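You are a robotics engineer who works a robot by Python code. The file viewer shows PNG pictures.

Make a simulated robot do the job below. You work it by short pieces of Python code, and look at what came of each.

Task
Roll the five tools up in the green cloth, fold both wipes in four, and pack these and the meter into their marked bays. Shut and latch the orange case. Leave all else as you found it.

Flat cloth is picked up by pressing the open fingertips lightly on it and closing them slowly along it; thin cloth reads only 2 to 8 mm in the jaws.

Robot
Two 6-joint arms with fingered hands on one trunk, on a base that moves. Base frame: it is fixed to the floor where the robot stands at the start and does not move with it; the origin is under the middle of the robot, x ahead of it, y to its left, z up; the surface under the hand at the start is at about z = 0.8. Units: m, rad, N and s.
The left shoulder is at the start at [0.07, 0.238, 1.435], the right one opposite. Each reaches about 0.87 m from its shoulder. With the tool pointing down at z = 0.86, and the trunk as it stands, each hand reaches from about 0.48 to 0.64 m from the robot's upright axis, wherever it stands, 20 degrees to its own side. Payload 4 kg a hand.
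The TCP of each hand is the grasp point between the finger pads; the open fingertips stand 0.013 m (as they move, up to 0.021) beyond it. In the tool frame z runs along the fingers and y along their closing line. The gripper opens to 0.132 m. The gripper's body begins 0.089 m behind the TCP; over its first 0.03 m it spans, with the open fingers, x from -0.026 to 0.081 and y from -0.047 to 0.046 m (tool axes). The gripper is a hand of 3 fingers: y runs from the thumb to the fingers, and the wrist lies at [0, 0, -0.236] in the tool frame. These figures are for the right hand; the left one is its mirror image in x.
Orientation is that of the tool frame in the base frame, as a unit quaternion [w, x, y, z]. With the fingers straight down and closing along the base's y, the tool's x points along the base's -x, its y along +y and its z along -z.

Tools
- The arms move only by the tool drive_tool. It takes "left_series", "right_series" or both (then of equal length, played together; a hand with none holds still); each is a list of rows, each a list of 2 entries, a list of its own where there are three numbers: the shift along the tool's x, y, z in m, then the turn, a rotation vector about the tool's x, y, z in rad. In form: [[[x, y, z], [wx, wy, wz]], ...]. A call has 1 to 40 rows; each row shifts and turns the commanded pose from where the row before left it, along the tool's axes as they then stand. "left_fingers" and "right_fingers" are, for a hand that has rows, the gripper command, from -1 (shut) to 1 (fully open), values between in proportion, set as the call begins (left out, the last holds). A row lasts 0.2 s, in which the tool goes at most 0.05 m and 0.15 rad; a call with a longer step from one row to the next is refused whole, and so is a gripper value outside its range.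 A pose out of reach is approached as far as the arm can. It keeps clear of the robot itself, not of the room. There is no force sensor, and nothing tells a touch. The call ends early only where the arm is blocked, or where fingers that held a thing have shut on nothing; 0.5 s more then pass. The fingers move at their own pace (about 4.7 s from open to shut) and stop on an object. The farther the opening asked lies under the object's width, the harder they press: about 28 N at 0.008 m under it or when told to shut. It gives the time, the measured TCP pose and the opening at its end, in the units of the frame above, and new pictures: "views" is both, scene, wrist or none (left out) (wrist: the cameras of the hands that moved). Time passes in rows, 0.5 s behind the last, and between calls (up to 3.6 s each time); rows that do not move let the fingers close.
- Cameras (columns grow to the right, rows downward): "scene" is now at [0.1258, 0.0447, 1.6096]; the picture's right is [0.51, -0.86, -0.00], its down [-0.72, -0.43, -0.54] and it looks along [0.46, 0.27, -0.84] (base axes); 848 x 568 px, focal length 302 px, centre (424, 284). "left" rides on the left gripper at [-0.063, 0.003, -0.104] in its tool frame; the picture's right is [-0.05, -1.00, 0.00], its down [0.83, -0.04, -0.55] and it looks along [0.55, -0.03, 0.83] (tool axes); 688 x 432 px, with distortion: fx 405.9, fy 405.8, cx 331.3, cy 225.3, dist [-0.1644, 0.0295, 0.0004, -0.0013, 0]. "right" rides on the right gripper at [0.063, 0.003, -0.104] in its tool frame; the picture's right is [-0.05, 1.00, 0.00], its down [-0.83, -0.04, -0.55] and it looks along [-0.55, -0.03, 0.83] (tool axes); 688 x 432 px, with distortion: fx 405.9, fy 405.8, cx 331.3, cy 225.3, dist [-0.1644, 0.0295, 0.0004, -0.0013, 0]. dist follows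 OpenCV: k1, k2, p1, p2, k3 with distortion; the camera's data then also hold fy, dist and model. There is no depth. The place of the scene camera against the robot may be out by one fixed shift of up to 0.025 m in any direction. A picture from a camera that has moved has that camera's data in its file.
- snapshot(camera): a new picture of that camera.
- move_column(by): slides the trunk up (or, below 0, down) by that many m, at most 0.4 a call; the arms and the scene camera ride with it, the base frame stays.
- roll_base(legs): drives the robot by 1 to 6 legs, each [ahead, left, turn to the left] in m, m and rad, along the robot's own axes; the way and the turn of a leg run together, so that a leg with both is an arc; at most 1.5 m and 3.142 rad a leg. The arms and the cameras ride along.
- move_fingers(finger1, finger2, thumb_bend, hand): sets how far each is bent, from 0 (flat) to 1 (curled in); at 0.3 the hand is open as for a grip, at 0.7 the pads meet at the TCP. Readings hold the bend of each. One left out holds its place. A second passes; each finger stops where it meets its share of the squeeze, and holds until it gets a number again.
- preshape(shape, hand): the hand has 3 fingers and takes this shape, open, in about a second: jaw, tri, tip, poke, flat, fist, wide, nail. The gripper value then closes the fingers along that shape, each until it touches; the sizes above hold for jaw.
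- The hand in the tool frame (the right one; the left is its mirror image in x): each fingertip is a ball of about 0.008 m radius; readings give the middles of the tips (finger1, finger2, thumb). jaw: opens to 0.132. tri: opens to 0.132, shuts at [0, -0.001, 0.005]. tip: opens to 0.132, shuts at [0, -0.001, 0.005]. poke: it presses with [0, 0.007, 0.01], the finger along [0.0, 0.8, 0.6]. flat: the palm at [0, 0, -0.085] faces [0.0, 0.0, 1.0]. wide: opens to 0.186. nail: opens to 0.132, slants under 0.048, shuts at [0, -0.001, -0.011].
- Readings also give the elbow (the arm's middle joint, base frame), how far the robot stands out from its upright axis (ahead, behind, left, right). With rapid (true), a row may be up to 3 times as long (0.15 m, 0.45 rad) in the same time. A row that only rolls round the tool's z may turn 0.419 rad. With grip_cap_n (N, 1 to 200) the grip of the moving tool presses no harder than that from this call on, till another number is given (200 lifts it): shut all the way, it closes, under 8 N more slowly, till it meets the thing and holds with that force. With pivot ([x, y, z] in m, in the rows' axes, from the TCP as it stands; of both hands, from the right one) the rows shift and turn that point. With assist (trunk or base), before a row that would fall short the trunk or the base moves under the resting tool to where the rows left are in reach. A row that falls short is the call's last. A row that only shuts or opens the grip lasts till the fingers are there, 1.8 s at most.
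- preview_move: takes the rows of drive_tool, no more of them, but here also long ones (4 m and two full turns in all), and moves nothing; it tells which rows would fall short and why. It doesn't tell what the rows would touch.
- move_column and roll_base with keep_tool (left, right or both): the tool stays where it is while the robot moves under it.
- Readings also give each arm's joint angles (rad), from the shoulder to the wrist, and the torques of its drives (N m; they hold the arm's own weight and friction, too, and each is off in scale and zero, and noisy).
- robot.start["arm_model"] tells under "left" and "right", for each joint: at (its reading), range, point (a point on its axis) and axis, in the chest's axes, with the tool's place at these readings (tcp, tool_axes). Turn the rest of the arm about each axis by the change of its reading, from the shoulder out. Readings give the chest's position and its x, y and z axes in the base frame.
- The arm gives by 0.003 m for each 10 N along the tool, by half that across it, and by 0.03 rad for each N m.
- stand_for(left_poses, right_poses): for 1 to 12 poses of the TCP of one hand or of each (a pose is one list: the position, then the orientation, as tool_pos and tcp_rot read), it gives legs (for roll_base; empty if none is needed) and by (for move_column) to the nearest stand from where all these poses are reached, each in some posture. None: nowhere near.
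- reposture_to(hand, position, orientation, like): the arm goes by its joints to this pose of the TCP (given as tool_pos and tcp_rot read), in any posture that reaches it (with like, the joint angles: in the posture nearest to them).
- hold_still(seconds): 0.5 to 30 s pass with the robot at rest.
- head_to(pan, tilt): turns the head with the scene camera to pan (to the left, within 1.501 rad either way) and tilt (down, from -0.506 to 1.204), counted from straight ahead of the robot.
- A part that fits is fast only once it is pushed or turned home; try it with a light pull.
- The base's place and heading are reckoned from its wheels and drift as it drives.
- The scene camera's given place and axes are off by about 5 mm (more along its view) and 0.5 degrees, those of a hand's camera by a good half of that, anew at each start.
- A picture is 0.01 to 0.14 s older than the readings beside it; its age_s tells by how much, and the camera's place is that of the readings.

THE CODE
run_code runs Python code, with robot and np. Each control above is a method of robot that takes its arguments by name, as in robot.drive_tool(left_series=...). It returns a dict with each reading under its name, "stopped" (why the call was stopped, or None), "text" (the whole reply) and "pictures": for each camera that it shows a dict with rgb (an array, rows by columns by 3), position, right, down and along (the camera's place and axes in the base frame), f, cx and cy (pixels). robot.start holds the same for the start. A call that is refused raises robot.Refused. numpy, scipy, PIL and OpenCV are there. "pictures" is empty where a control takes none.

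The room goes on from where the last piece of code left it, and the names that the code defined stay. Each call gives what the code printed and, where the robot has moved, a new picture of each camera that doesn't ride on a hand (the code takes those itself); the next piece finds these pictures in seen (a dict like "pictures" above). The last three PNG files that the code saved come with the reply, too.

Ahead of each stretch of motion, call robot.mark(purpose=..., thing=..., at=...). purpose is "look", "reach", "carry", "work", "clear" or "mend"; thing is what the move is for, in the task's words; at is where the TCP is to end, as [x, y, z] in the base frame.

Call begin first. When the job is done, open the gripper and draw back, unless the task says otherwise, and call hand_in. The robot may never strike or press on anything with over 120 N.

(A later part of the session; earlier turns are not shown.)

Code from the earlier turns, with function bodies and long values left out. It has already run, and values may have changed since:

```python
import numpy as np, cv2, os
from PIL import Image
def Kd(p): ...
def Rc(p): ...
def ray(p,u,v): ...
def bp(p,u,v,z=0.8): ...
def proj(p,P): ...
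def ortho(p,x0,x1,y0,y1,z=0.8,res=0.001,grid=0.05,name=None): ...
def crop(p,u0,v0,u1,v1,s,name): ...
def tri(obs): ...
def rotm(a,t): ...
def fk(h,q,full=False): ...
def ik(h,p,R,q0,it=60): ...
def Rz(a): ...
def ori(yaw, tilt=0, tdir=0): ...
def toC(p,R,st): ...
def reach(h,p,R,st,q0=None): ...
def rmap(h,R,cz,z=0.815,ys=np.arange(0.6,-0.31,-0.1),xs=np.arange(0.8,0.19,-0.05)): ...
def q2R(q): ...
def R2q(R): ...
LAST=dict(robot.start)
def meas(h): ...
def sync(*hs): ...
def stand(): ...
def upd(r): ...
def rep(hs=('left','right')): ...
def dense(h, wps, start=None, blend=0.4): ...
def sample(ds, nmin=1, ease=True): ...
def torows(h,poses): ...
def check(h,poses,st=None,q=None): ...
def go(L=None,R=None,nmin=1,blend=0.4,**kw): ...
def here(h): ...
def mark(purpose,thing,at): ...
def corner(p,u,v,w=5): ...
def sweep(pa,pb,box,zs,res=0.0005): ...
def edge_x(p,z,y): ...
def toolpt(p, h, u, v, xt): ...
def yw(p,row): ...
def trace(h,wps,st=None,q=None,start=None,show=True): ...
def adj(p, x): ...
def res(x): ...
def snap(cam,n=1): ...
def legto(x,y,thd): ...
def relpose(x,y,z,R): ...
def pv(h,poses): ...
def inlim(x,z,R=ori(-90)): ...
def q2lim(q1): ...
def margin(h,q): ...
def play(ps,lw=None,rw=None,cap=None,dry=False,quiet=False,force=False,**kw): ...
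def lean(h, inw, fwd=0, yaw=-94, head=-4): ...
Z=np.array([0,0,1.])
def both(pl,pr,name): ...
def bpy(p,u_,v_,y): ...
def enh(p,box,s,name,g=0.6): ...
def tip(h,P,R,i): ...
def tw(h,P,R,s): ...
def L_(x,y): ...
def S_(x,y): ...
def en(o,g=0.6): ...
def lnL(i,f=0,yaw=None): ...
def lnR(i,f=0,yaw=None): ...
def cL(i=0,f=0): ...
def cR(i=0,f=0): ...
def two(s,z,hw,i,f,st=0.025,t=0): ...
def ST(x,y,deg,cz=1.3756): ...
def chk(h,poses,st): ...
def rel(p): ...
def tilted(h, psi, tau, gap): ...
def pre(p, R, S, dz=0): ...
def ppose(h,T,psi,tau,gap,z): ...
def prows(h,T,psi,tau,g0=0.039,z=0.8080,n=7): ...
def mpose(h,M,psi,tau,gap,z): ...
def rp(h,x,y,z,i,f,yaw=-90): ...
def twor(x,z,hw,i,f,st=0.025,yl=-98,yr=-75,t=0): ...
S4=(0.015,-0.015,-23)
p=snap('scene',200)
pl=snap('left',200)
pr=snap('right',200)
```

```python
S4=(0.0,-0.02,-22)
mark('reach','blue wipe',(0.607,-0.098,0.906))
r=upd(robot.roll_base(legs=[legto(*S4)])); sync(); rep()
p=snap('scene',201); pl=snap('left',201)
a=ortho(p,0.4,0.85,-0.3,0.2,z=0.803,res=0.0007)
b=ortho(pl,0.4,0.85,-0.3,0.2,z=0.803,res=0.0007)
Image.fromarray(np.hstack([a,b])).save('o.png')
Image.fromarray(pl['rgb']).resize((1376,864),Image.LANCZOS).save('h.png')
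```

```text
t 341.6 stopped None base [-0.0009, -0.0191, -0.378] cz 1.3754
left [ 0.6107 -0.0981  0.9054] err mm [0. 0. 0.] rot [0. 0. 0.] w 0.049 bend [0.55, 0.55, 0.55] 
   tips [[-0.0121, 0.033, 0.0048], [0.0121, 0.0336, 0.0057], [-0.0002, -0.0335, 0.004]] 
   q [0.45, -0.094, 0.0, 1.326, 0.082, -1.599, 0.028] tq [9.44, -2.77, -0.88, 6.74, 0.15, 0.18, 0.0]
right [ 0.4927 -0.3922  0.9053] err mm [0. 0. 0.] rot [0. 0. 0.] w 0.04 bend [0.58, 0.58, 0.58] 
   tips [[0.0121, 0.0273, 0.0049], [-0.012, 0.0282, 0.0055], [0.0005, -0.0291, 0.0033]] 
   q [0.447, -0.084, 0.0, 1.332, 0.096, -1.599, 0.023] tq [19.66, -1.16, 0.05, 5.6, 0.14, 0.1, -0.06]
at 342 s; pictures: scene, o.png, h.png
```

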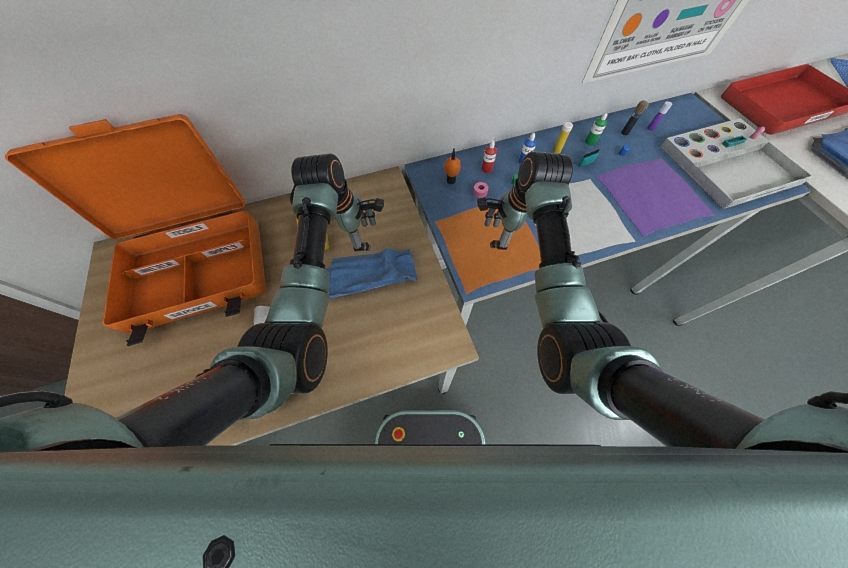

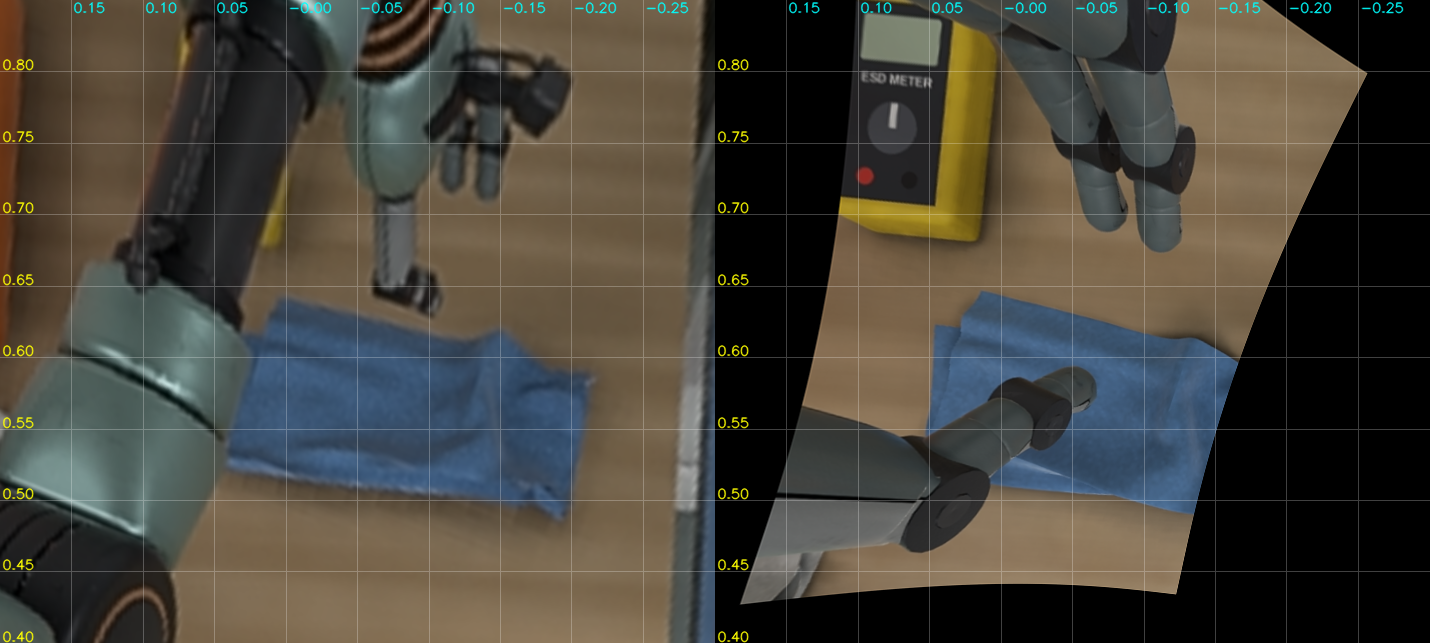

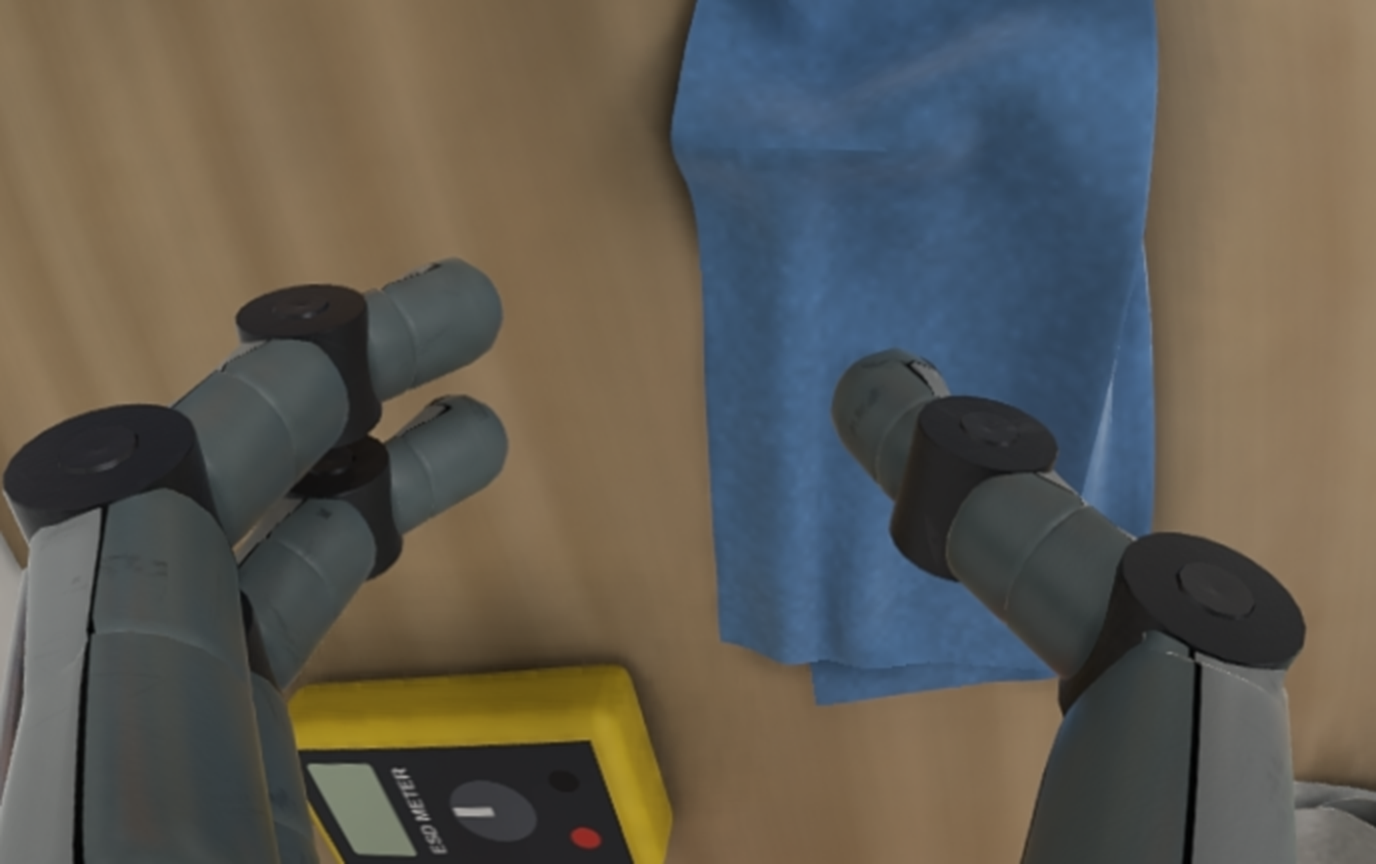

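```python
Rl=lnL(18)
a,_=tip('left',(0.633,-0.001,0.8082),Rl,1)
print(a, a+Rl@np.array(LAST['left_fingertips'][0]), a+Rl@np.array(LAST['left_fingertips'][2]))
print(chk('left',[(a+Z*0.04,Rl),(a,Rl),(a+[-0.006,0.023,0],Rl),((0.565,-0.078,0.8135),lnL(0)),((0.565,-0.078,0.94),lnL(0))],stand()))
go(L=[(a+[-0.005,-0.02,0.05],Rl,0.04),(a+Z*0.012,Rl,0.025)],dry=True)
```

```text
[ 0.63995059 -0.03277708  0.82400399] [ 0.65681983 -0.00528266  0.80924136] [ 0.63468536 -0.06545266  0.83055184]
([(0.0, 0.37), (0.0, 0.37), (0.0, 0.39), (0.0, 0.04), (0.0, 0.01)], array([ 0.45, -0.21,  0.  ,  1.43, -0.19, -1.89,  1.81]))
left 18 rows; margin, ik err, q (np.float64(0.125), np.float64(0.0002), array([ 0.59,  0.11,  0.  ,  0.86,  0.41, -1.42,  1.67]))
every row is in reach
left fingertips at the last pose, as now bent (base frame): [[0.656, -0.005, 0.822], [0.633, -0.002, 0.821], [0.634, -0.066, 0.843]]
at 342 s; pictures: scene
```

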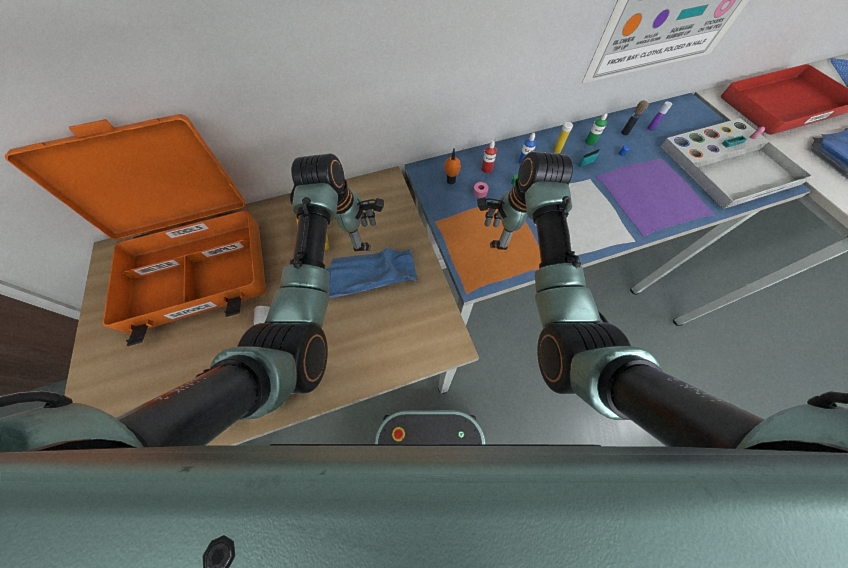

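```python
mark('reach','blue wipe',a)
go(L=[(a+[-0.005,-0.02,0.05],Rl,0.04),(a+Z*0.010,Rl,0.025)])
pl=snap('left',202)
ortho(pl,0.48,0.72,-0.2,0.12,z=0.801,res=0.0004,grid=0.02,name='o.png')
Image.fromarray(pl['rgb']).resize((1376,864),Image.LANCZOS).save('h.png')
P,R=meas('left'); print([ (P+R@np.array(t)).round(4) for t in LAST['left_fingertips']])
```

```text
t 345.6 stopped None base [-0.001, -0.0189, -0.378] cz 1.3754
left [ 0.6398 -0.0324  0.8343] err mm [-0.2  0.4  0.3] rot [-0.  -0.1  0.1] w 0.049 bend [0.55, 0.55, 0.55] 
   tips [[-0.0121, 0.033, 0.0048], [0.0121, 0.0336, 0.0057], [-0.0002, -0.0335, 0.004]] 
   q [0.576, 0.112, 0.0, 0.883, 0.408, -1.419, 1.674] tq [10.77, 2.77, -0.82, 5.8, 0.24, 0.26, -0.04]
[array([ 0.6566, -0.0049,  0.8196]), array([ 6.328e-01, -6.000e-04,  8.185e-01]), array([ 0.6346, -0.0651,  0.8409])]
at 346 s; pictures: scene, o.png, h.png
```

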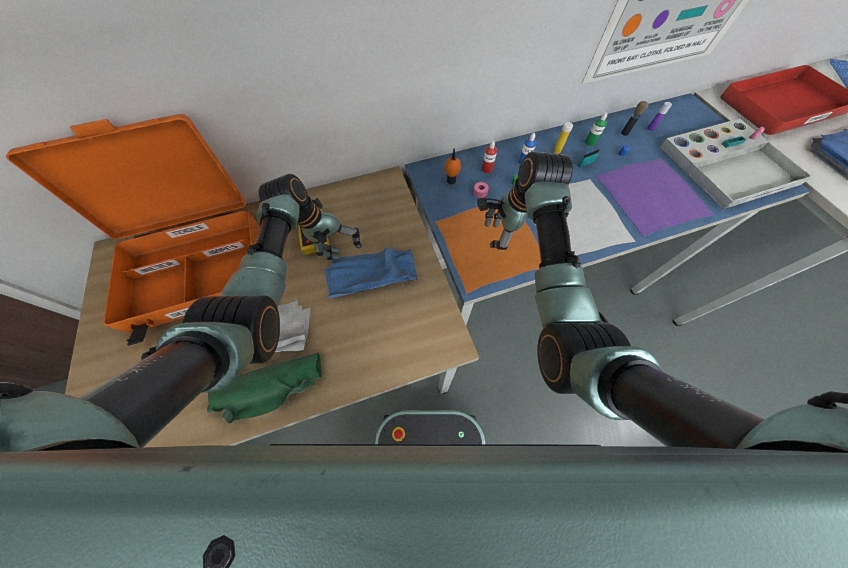

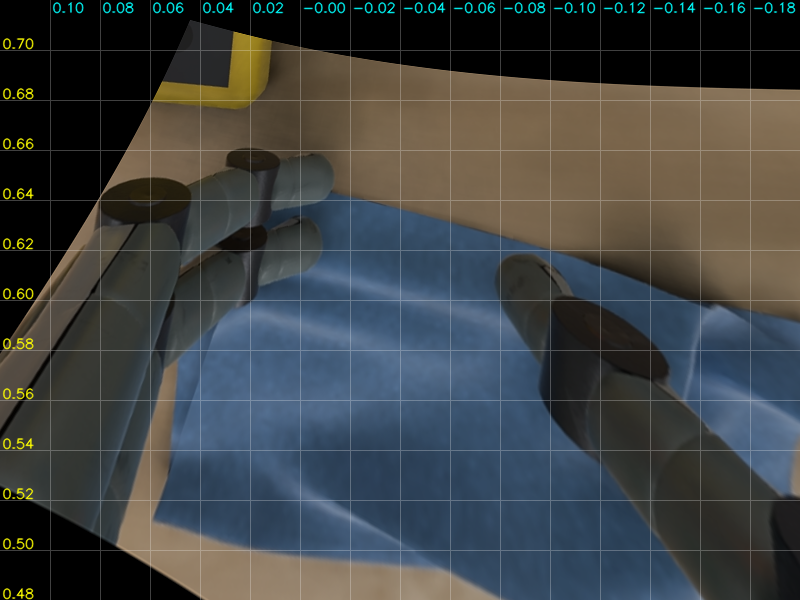

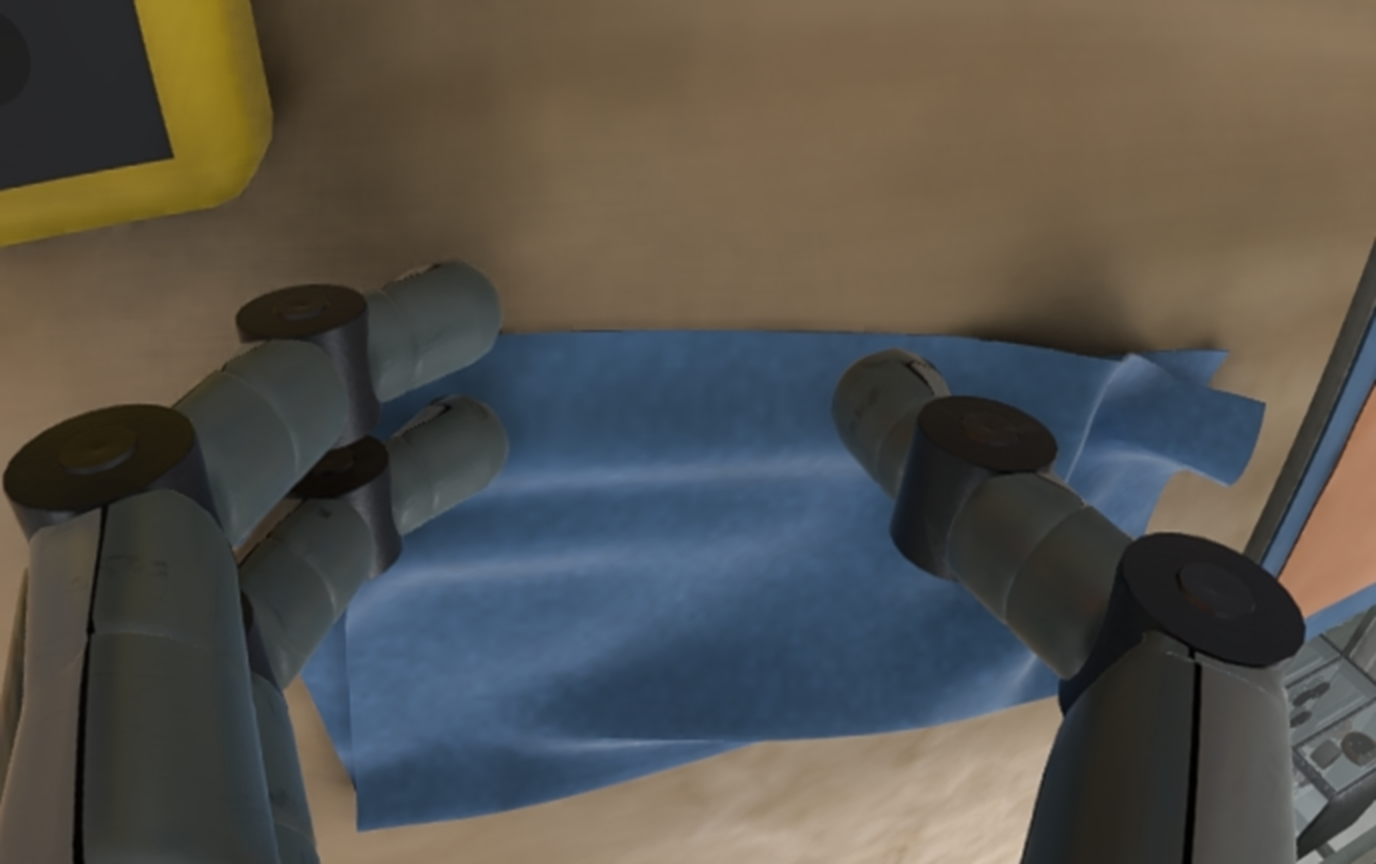

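```python
a0=a-Z*0.0003
a1=a0+[-0.004,0.024,0]
mark('work','blue wipe',a1)
go(L=[(a0,Rl,0.006),(a1,Rl,0.007)],blend=0)
pl=snap('left',203); p=snap('scene',203)
o1=ortho(pl,0.46,0.72,-0.25,0.12,z=0.801,res=0.0005,grid=0.02)
o2=ortho(p,0.46,0.72,-0.25,0.12,z=0.801,res=0.0005,grid=0.02)
Image.fromarray(np.hstack([o1,o2])).save('o.png')
Image.fromarray(pl['rgb']).resize((1376,864),Image.LANCZOS).save('h.png')
```

```text
t 347.8 stopped None base [-0.001, -0.0189, -0.378] cz 1.3754
left [ 0.6362 -0.0085  0.8244] err mm [0.2 0.3 0.7] rot [ 0.1 -0.1  0.1] w 0.0496 bend [0.55, 0.55, 0.55] 
   tips [[-0.0121, 0.033, 0.0048], [0.0115, 0.0331, 0.0053], [-0.0002, -0.0335, 0.004]] 
   q [0.539, 0.152, 0.0, 0.904, 0.445, -1.412, 1.648] tq [9.99, 2.93, -0.83, 5.71, 0.18, 0.11, -0.01]
at 348 s; pictures: scene, o.png, h.png
```

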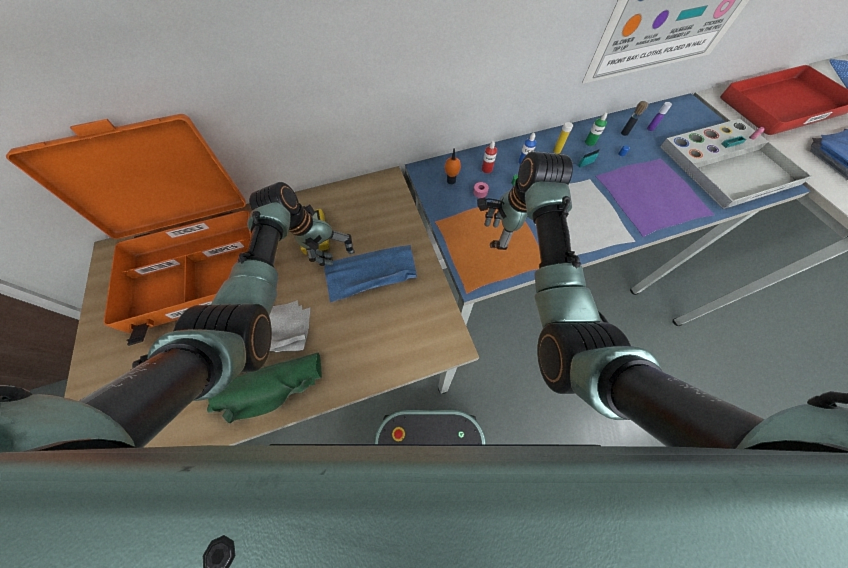

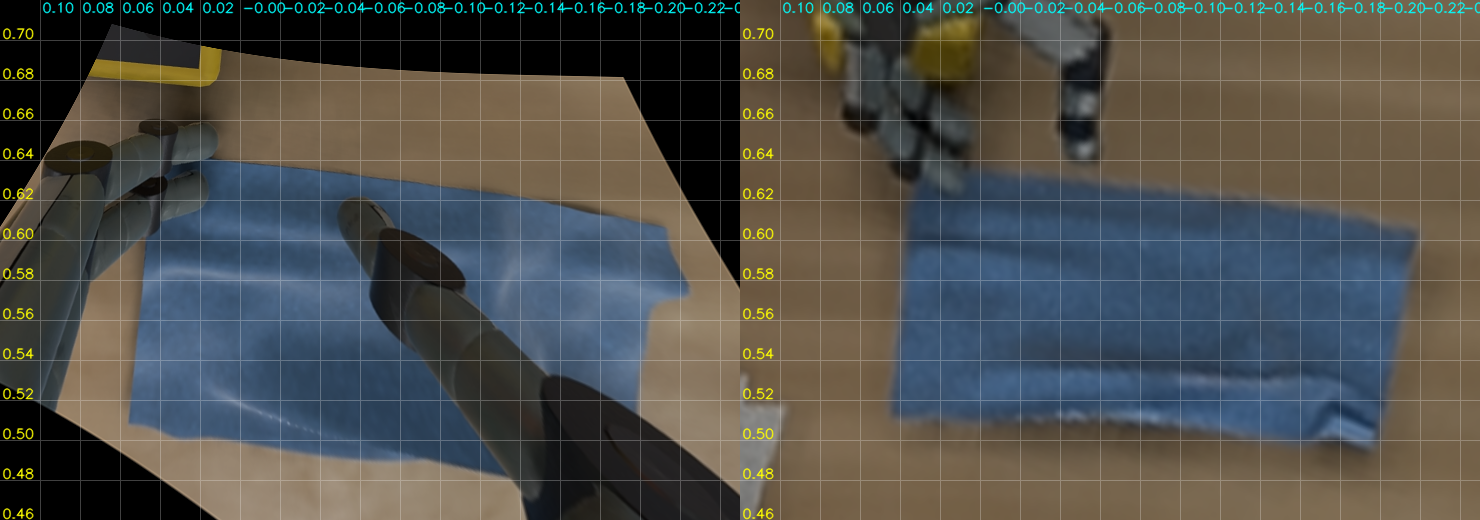

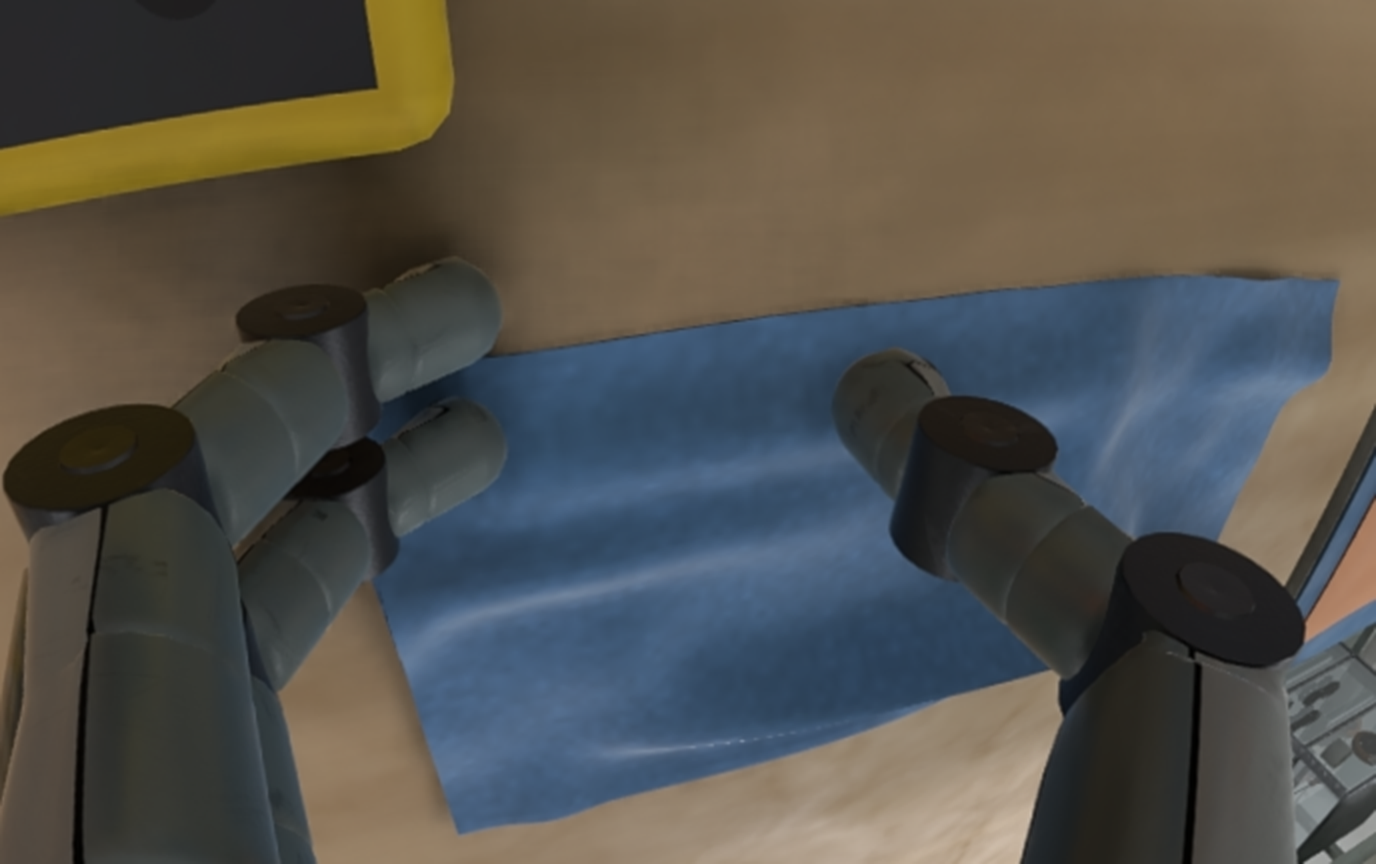

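```python
HD=-8
Cb=np.array([0.563,-0.066,0.8135]); Ru=lnL(0)
print(chk('left',[(Cb,Ru),(Cb+Z*0.13,Ru)],stand()))
mark('reach','blue wipe',Cb)
go(L=[(a1+[-0.003,0,0.025],lnL(15),0.02),(Cb+[0.01,0.005,0.04],lnL(2),0.035),(Cb+Z*0.014,Ru,0.02)],lw=0.05)
pl=snap('left',204); p=snap('scene',204)
o1=ortho(pl,0.46,0.72,-0.25,0.12,z=0.803,res=0.0005,grid=0.02)
o2=ortho(p,0.46,0.72,-0.25,0.12,z=0.803,res=0.0005,grid=0.02)
Image.fromarray(np.hstack([o1,o2])).save('o.png')
Image.fromarray(pl['rgb']).resize((1376,864),Image.LANCZOS).save('h.png')
```

```text
([(0.0, 0.05), (0.0, 0.02)], array([ 0.43, -0.19,  0.  ,  1.47, -0.18, -1.91,  1.83]))
t 349.4 stopped None base [-0.001, -0.0189, -0.378] cz 1.3754
left [ 0.5619 -0.0659  0.8286] err mm [-1.1  0.1  1.1] rot [ 0.2 -0.1 -0. ] w 0.0496 bend [0.55, 0.55, 0.55] 
   tips [[-0.0121, 0.033, 0.0048], [0.0115, 0.0331, 0.0053], [-0.0002, -0.0335, 0.004]] 
   q [0.394, -0.152, 0.0, 1.176, -0.145, -1.573, 1.871] tq [8.78, -3.7, -0.8, 6.26, -0.01, 0.17, 0.02]
at 349 s; pictures: scene, o.png, h.png
```

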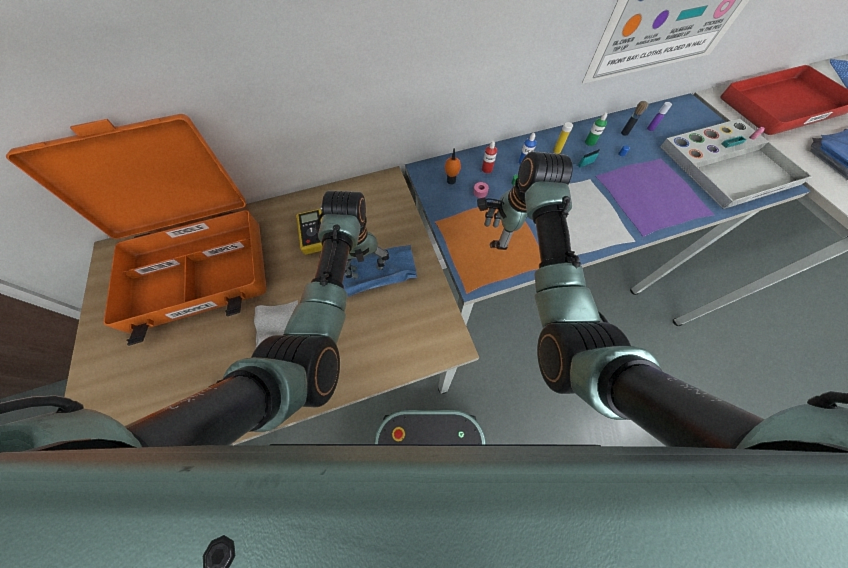

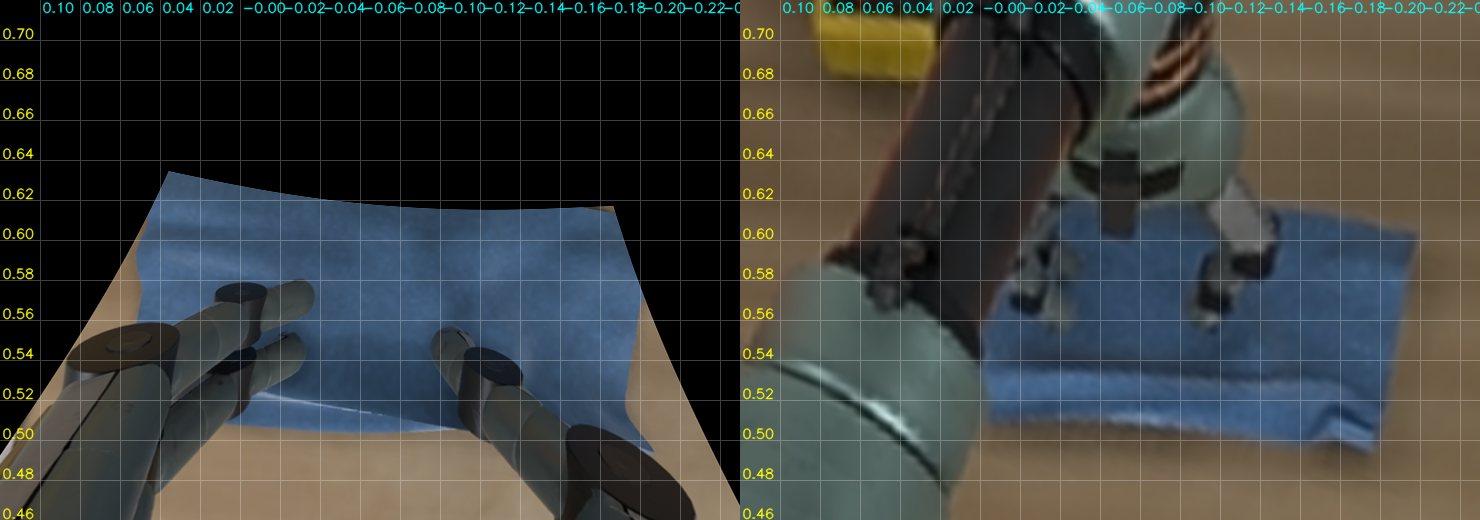

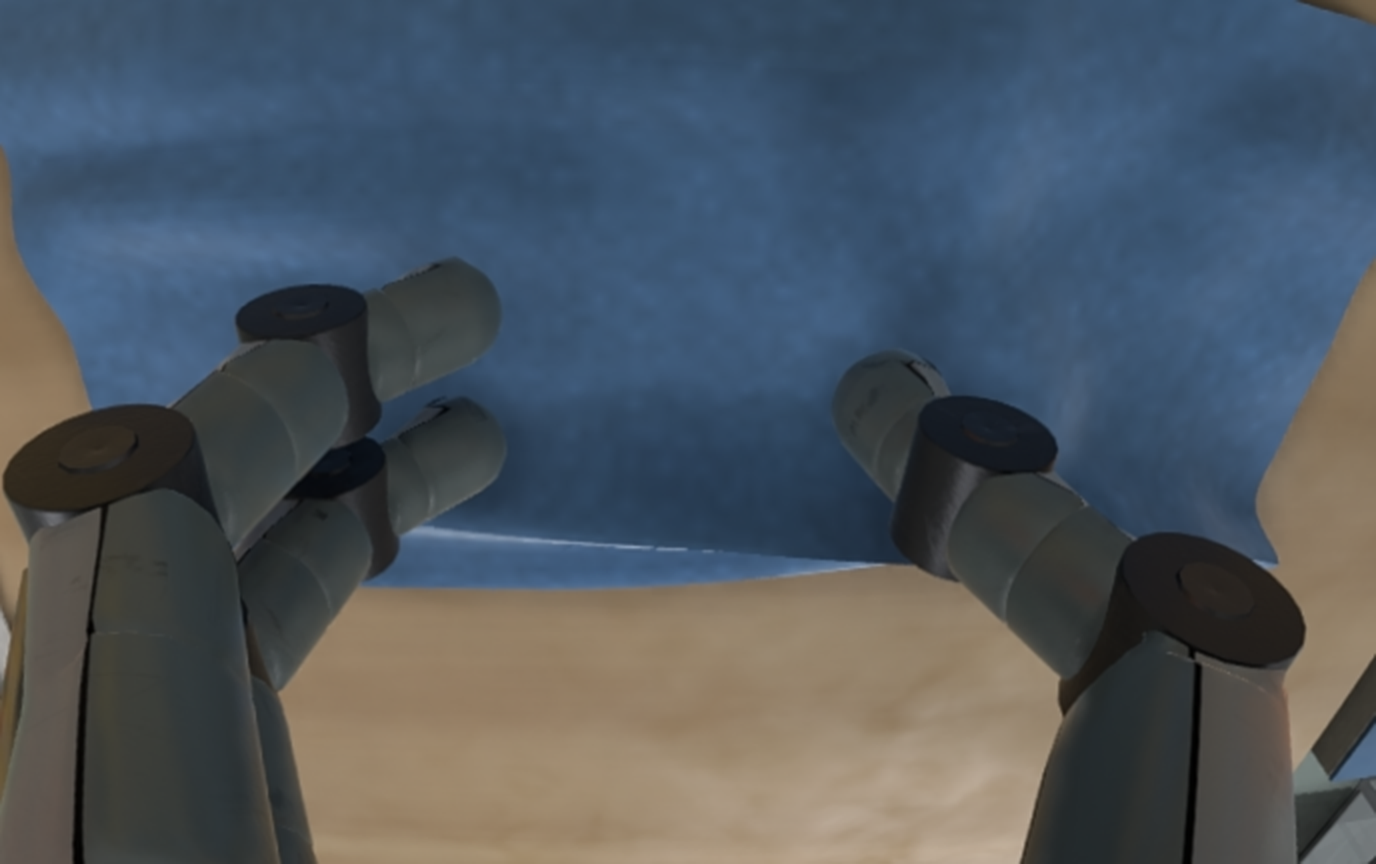

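```python
rep(['left'])
Cb=np.array([0.5635,-0.065,0.8130])
mark('work','blue wipe',Cb)
go(L=[(Cb,Ru,0.007)])
play({'left':[(Cb,Ru)]*9},lw=0,cap=25)
pl=snap('left',205); p=snap('scene',205)
Image.fromarray(pl['rgb']).resize((1376,864),Image.LANCZOS).save('h.png')
enh(p,(290,200,450,320),7,'e.png',0.7)
```

```text
t 349.4 stopped None base [-0.001, -0.0189, -0.378] cz 1.3754
left [ 0.5619 -0.0659  0.8286] err mm [-1.1  0.1  1.1] rot [ 0.2 -0.1 -0. ] w 0.0496 bend [0.55, 0.55, 0.55] 
   tips [[-0.0121, 0.033, 0.0048], [0.0115, 0.0331, 0.0053], [-0.0002, -0.0335, 0.004]] 
   q [0.394, -0.152, 0.0, 1.176, -0.145, -1.573, 1.871] tq [8.78, -3.7, -0.8, 6.26, -0.01, 0.17, 0.02]
t 350.4 stopped None base [-0.001, -0.0189, -0.378] cz 1.3755
left [ 0.563  -0.0654  0.815 ] err mm [-0.5 -0.4  2. ] rot [ 0.1 -0.1 -0. ] w 0.0496 bend [0.55, 0.55, 0.55] 
   tips [[-0.012, 0.0325, 0.0058], [0.0115, 0.0331, 0.0053], [-0.0002, -0.0335, 0.004]] 
   q [0.403, -0.145, 0.0, 1.121, -0.136, -1.525, 1.874] tq [8.69, -2.12, -0.83, 5.54, 0.02, 0.39, -0.01]
t 354.7 stopped None base [-0.001, -0.0189, -0.378] cz 1.3754
left [ 0.5635 -0.0659  0.8158] err mm [ 0.  -0.9  2.8] rot [ 0.1 -0.2 -0. ] w 0.0 bend [0.72, 0.72, 0.69] 
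   tips [[-0.0118, 0.0031, 0.0049], [0.0125, 0.0032, 0.0056], [-0.0002, -0.0093, 0.0025]] 
   q [0.405, -0.145, 0.0, 1.121, -0.136, -1.525, 1.874] tq [7.73, -2.87, -0.82, 4.99, 0.07, 0.07, 0.0]
at 355 s; pictures: scene, h.png, e.png
```

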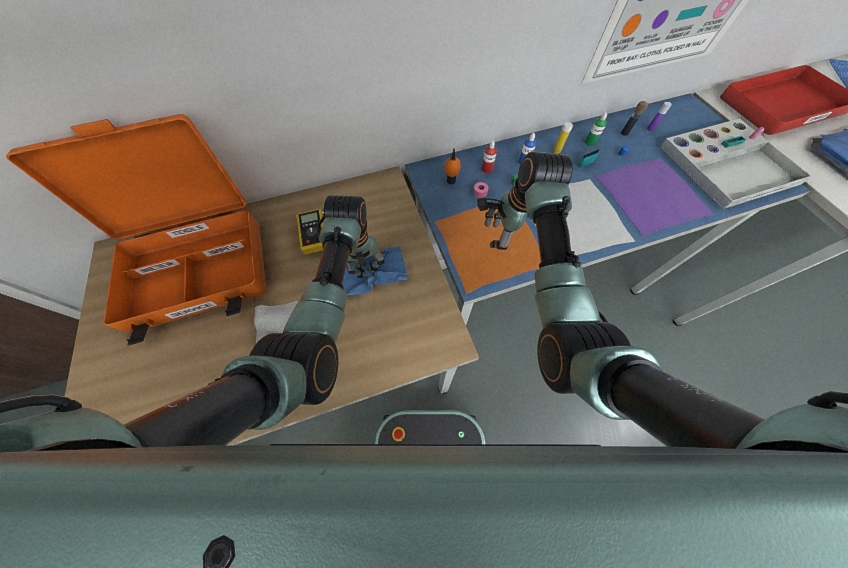

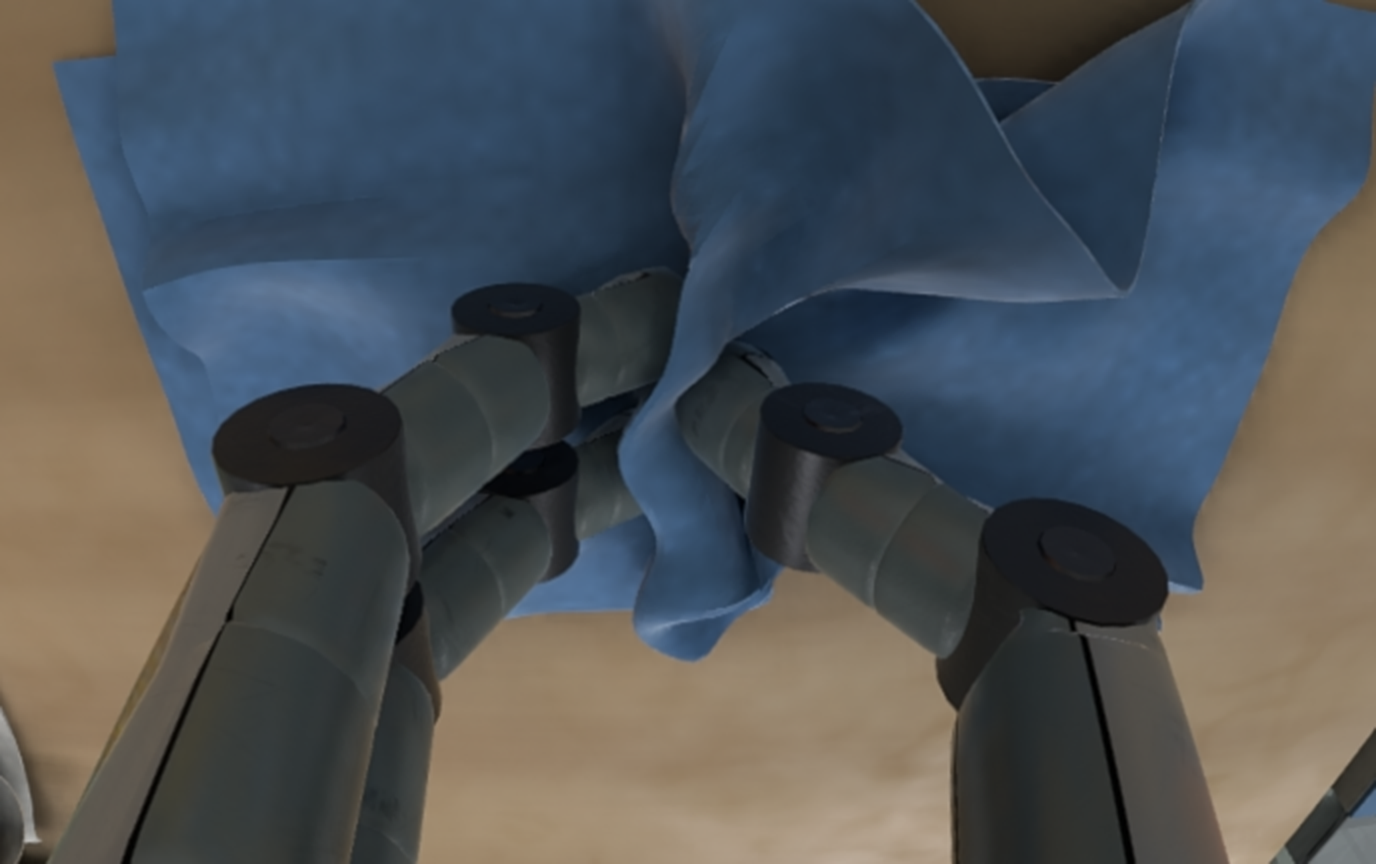

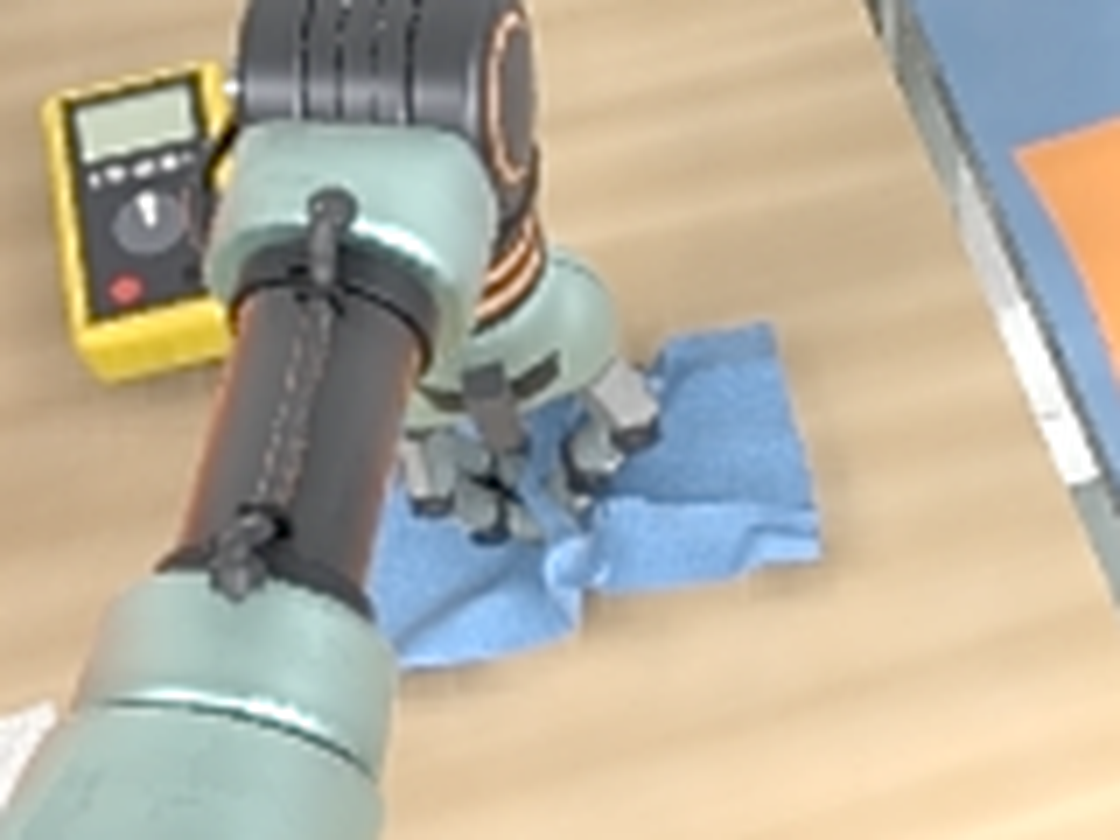

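```python
top=Cb+[0.005,0.02,0.175]
print(chk('left',[(Cb+Z*0.1,Ru),(top,Ru)],stand()))
mark('work','blue wipe',top)
go(L=[(Cb+Z*0.11,Ru,0.016),(top,Ru,0.025)])
pl=snap('left',206); p=snap('scene',206); pr=snap('right',206)
both(pl,pr,'h.png')
enh(p,(290,170,450,310),7,'e.png',0.7)
```

```text
([(0.0, 0.03), (0.014, 0.0)], array([ 0.47, -0.14,  0.  ,  1.57, -0.14, -2.01,  1.81]))
left 11 rows; margin, ik err, q (np.float64(0.0), np.float64(0.0143), array([ 0.47, -0.14,  0.  ,  1.57, -0.14, -2.01,  1.81]))
left hand would fall short: row 11 (row 11: joint 5 at its end (1 is at the shoulder); short by 0.013 m and 0.0 rad; the last pose is in reach with the trunk moved by 0.05 m; with assist the robot looks for a place from which the rows are in reach)
left fingertips at the last pose, as now bent (base frame): [[0.58, -0.044, 0.984], [0.557, -0.04, 0.984], [0.567, -0.054, 0.986]]
Traceback (most recent call last):
  File "code158", line 4, in <module>
    go(L=[(Cb+Z*0.11,Ru,0.016),(top,Ru,0.025)])
    ~~^^^^^^^^^^^^^^^^^^^^^^^^^^^^^^^^^^^^^^^^^
  File "code7", line 81, in go
    return play(sample(ds,nmin),**kw)
  File "code50", line 12, in play
    if not ok and not force: raise RuntimeError('not reachable')
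                             ^^^^^^^^^^^^^^^^^^^^^^^^^^^^^^^^^^^
RuntimeError: not reachable
at 355 s; pictures: scene
```

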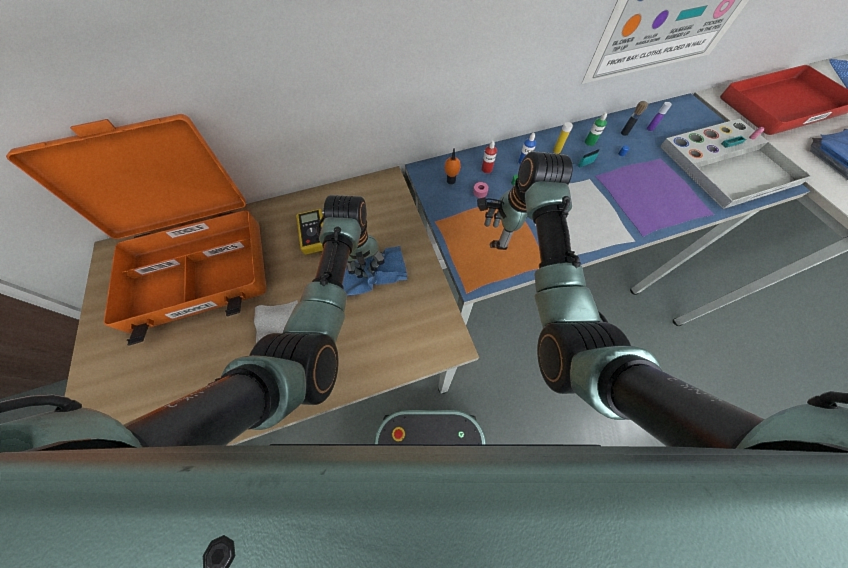

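```python
top=Cb+[0.003,0.004,0.135]
mark('work','blue wipe',top)
go(L=[(top,Ru,0.016)])
pl=snap('left',206); p=snap('scene',206); pr=snap('right',206)
both(pl,pr,'h.png')
enh(p,(290,170,450,310),7,'e.png',0.7)
```

```text
t 357.2 stopped None base [-0.001, -0.0189, -0.378] cz 1.3754
left [ 0.566  -0.0614  0.9495] err mm [-0.5 -0.4  1.5] rot [ 0.1 -0.2 -0. ] w 0.0 bend [0.72, 0.72, 0.69] 
   tips [[-0.0118, 0.0031, 0.0049], [0.0125, 0.0032, 0.0056], [-0.0002, -0.0093, 0.0025]] 
   q [0.436, -0.175, 0.0, 1.499, -0.173, -1.932, 1.824] tq [9.67, -3.92, -0.87, 5.72, -0.01, 0.03, 0.01]
at 359 s; pictures: scene, h.png, e.png
```

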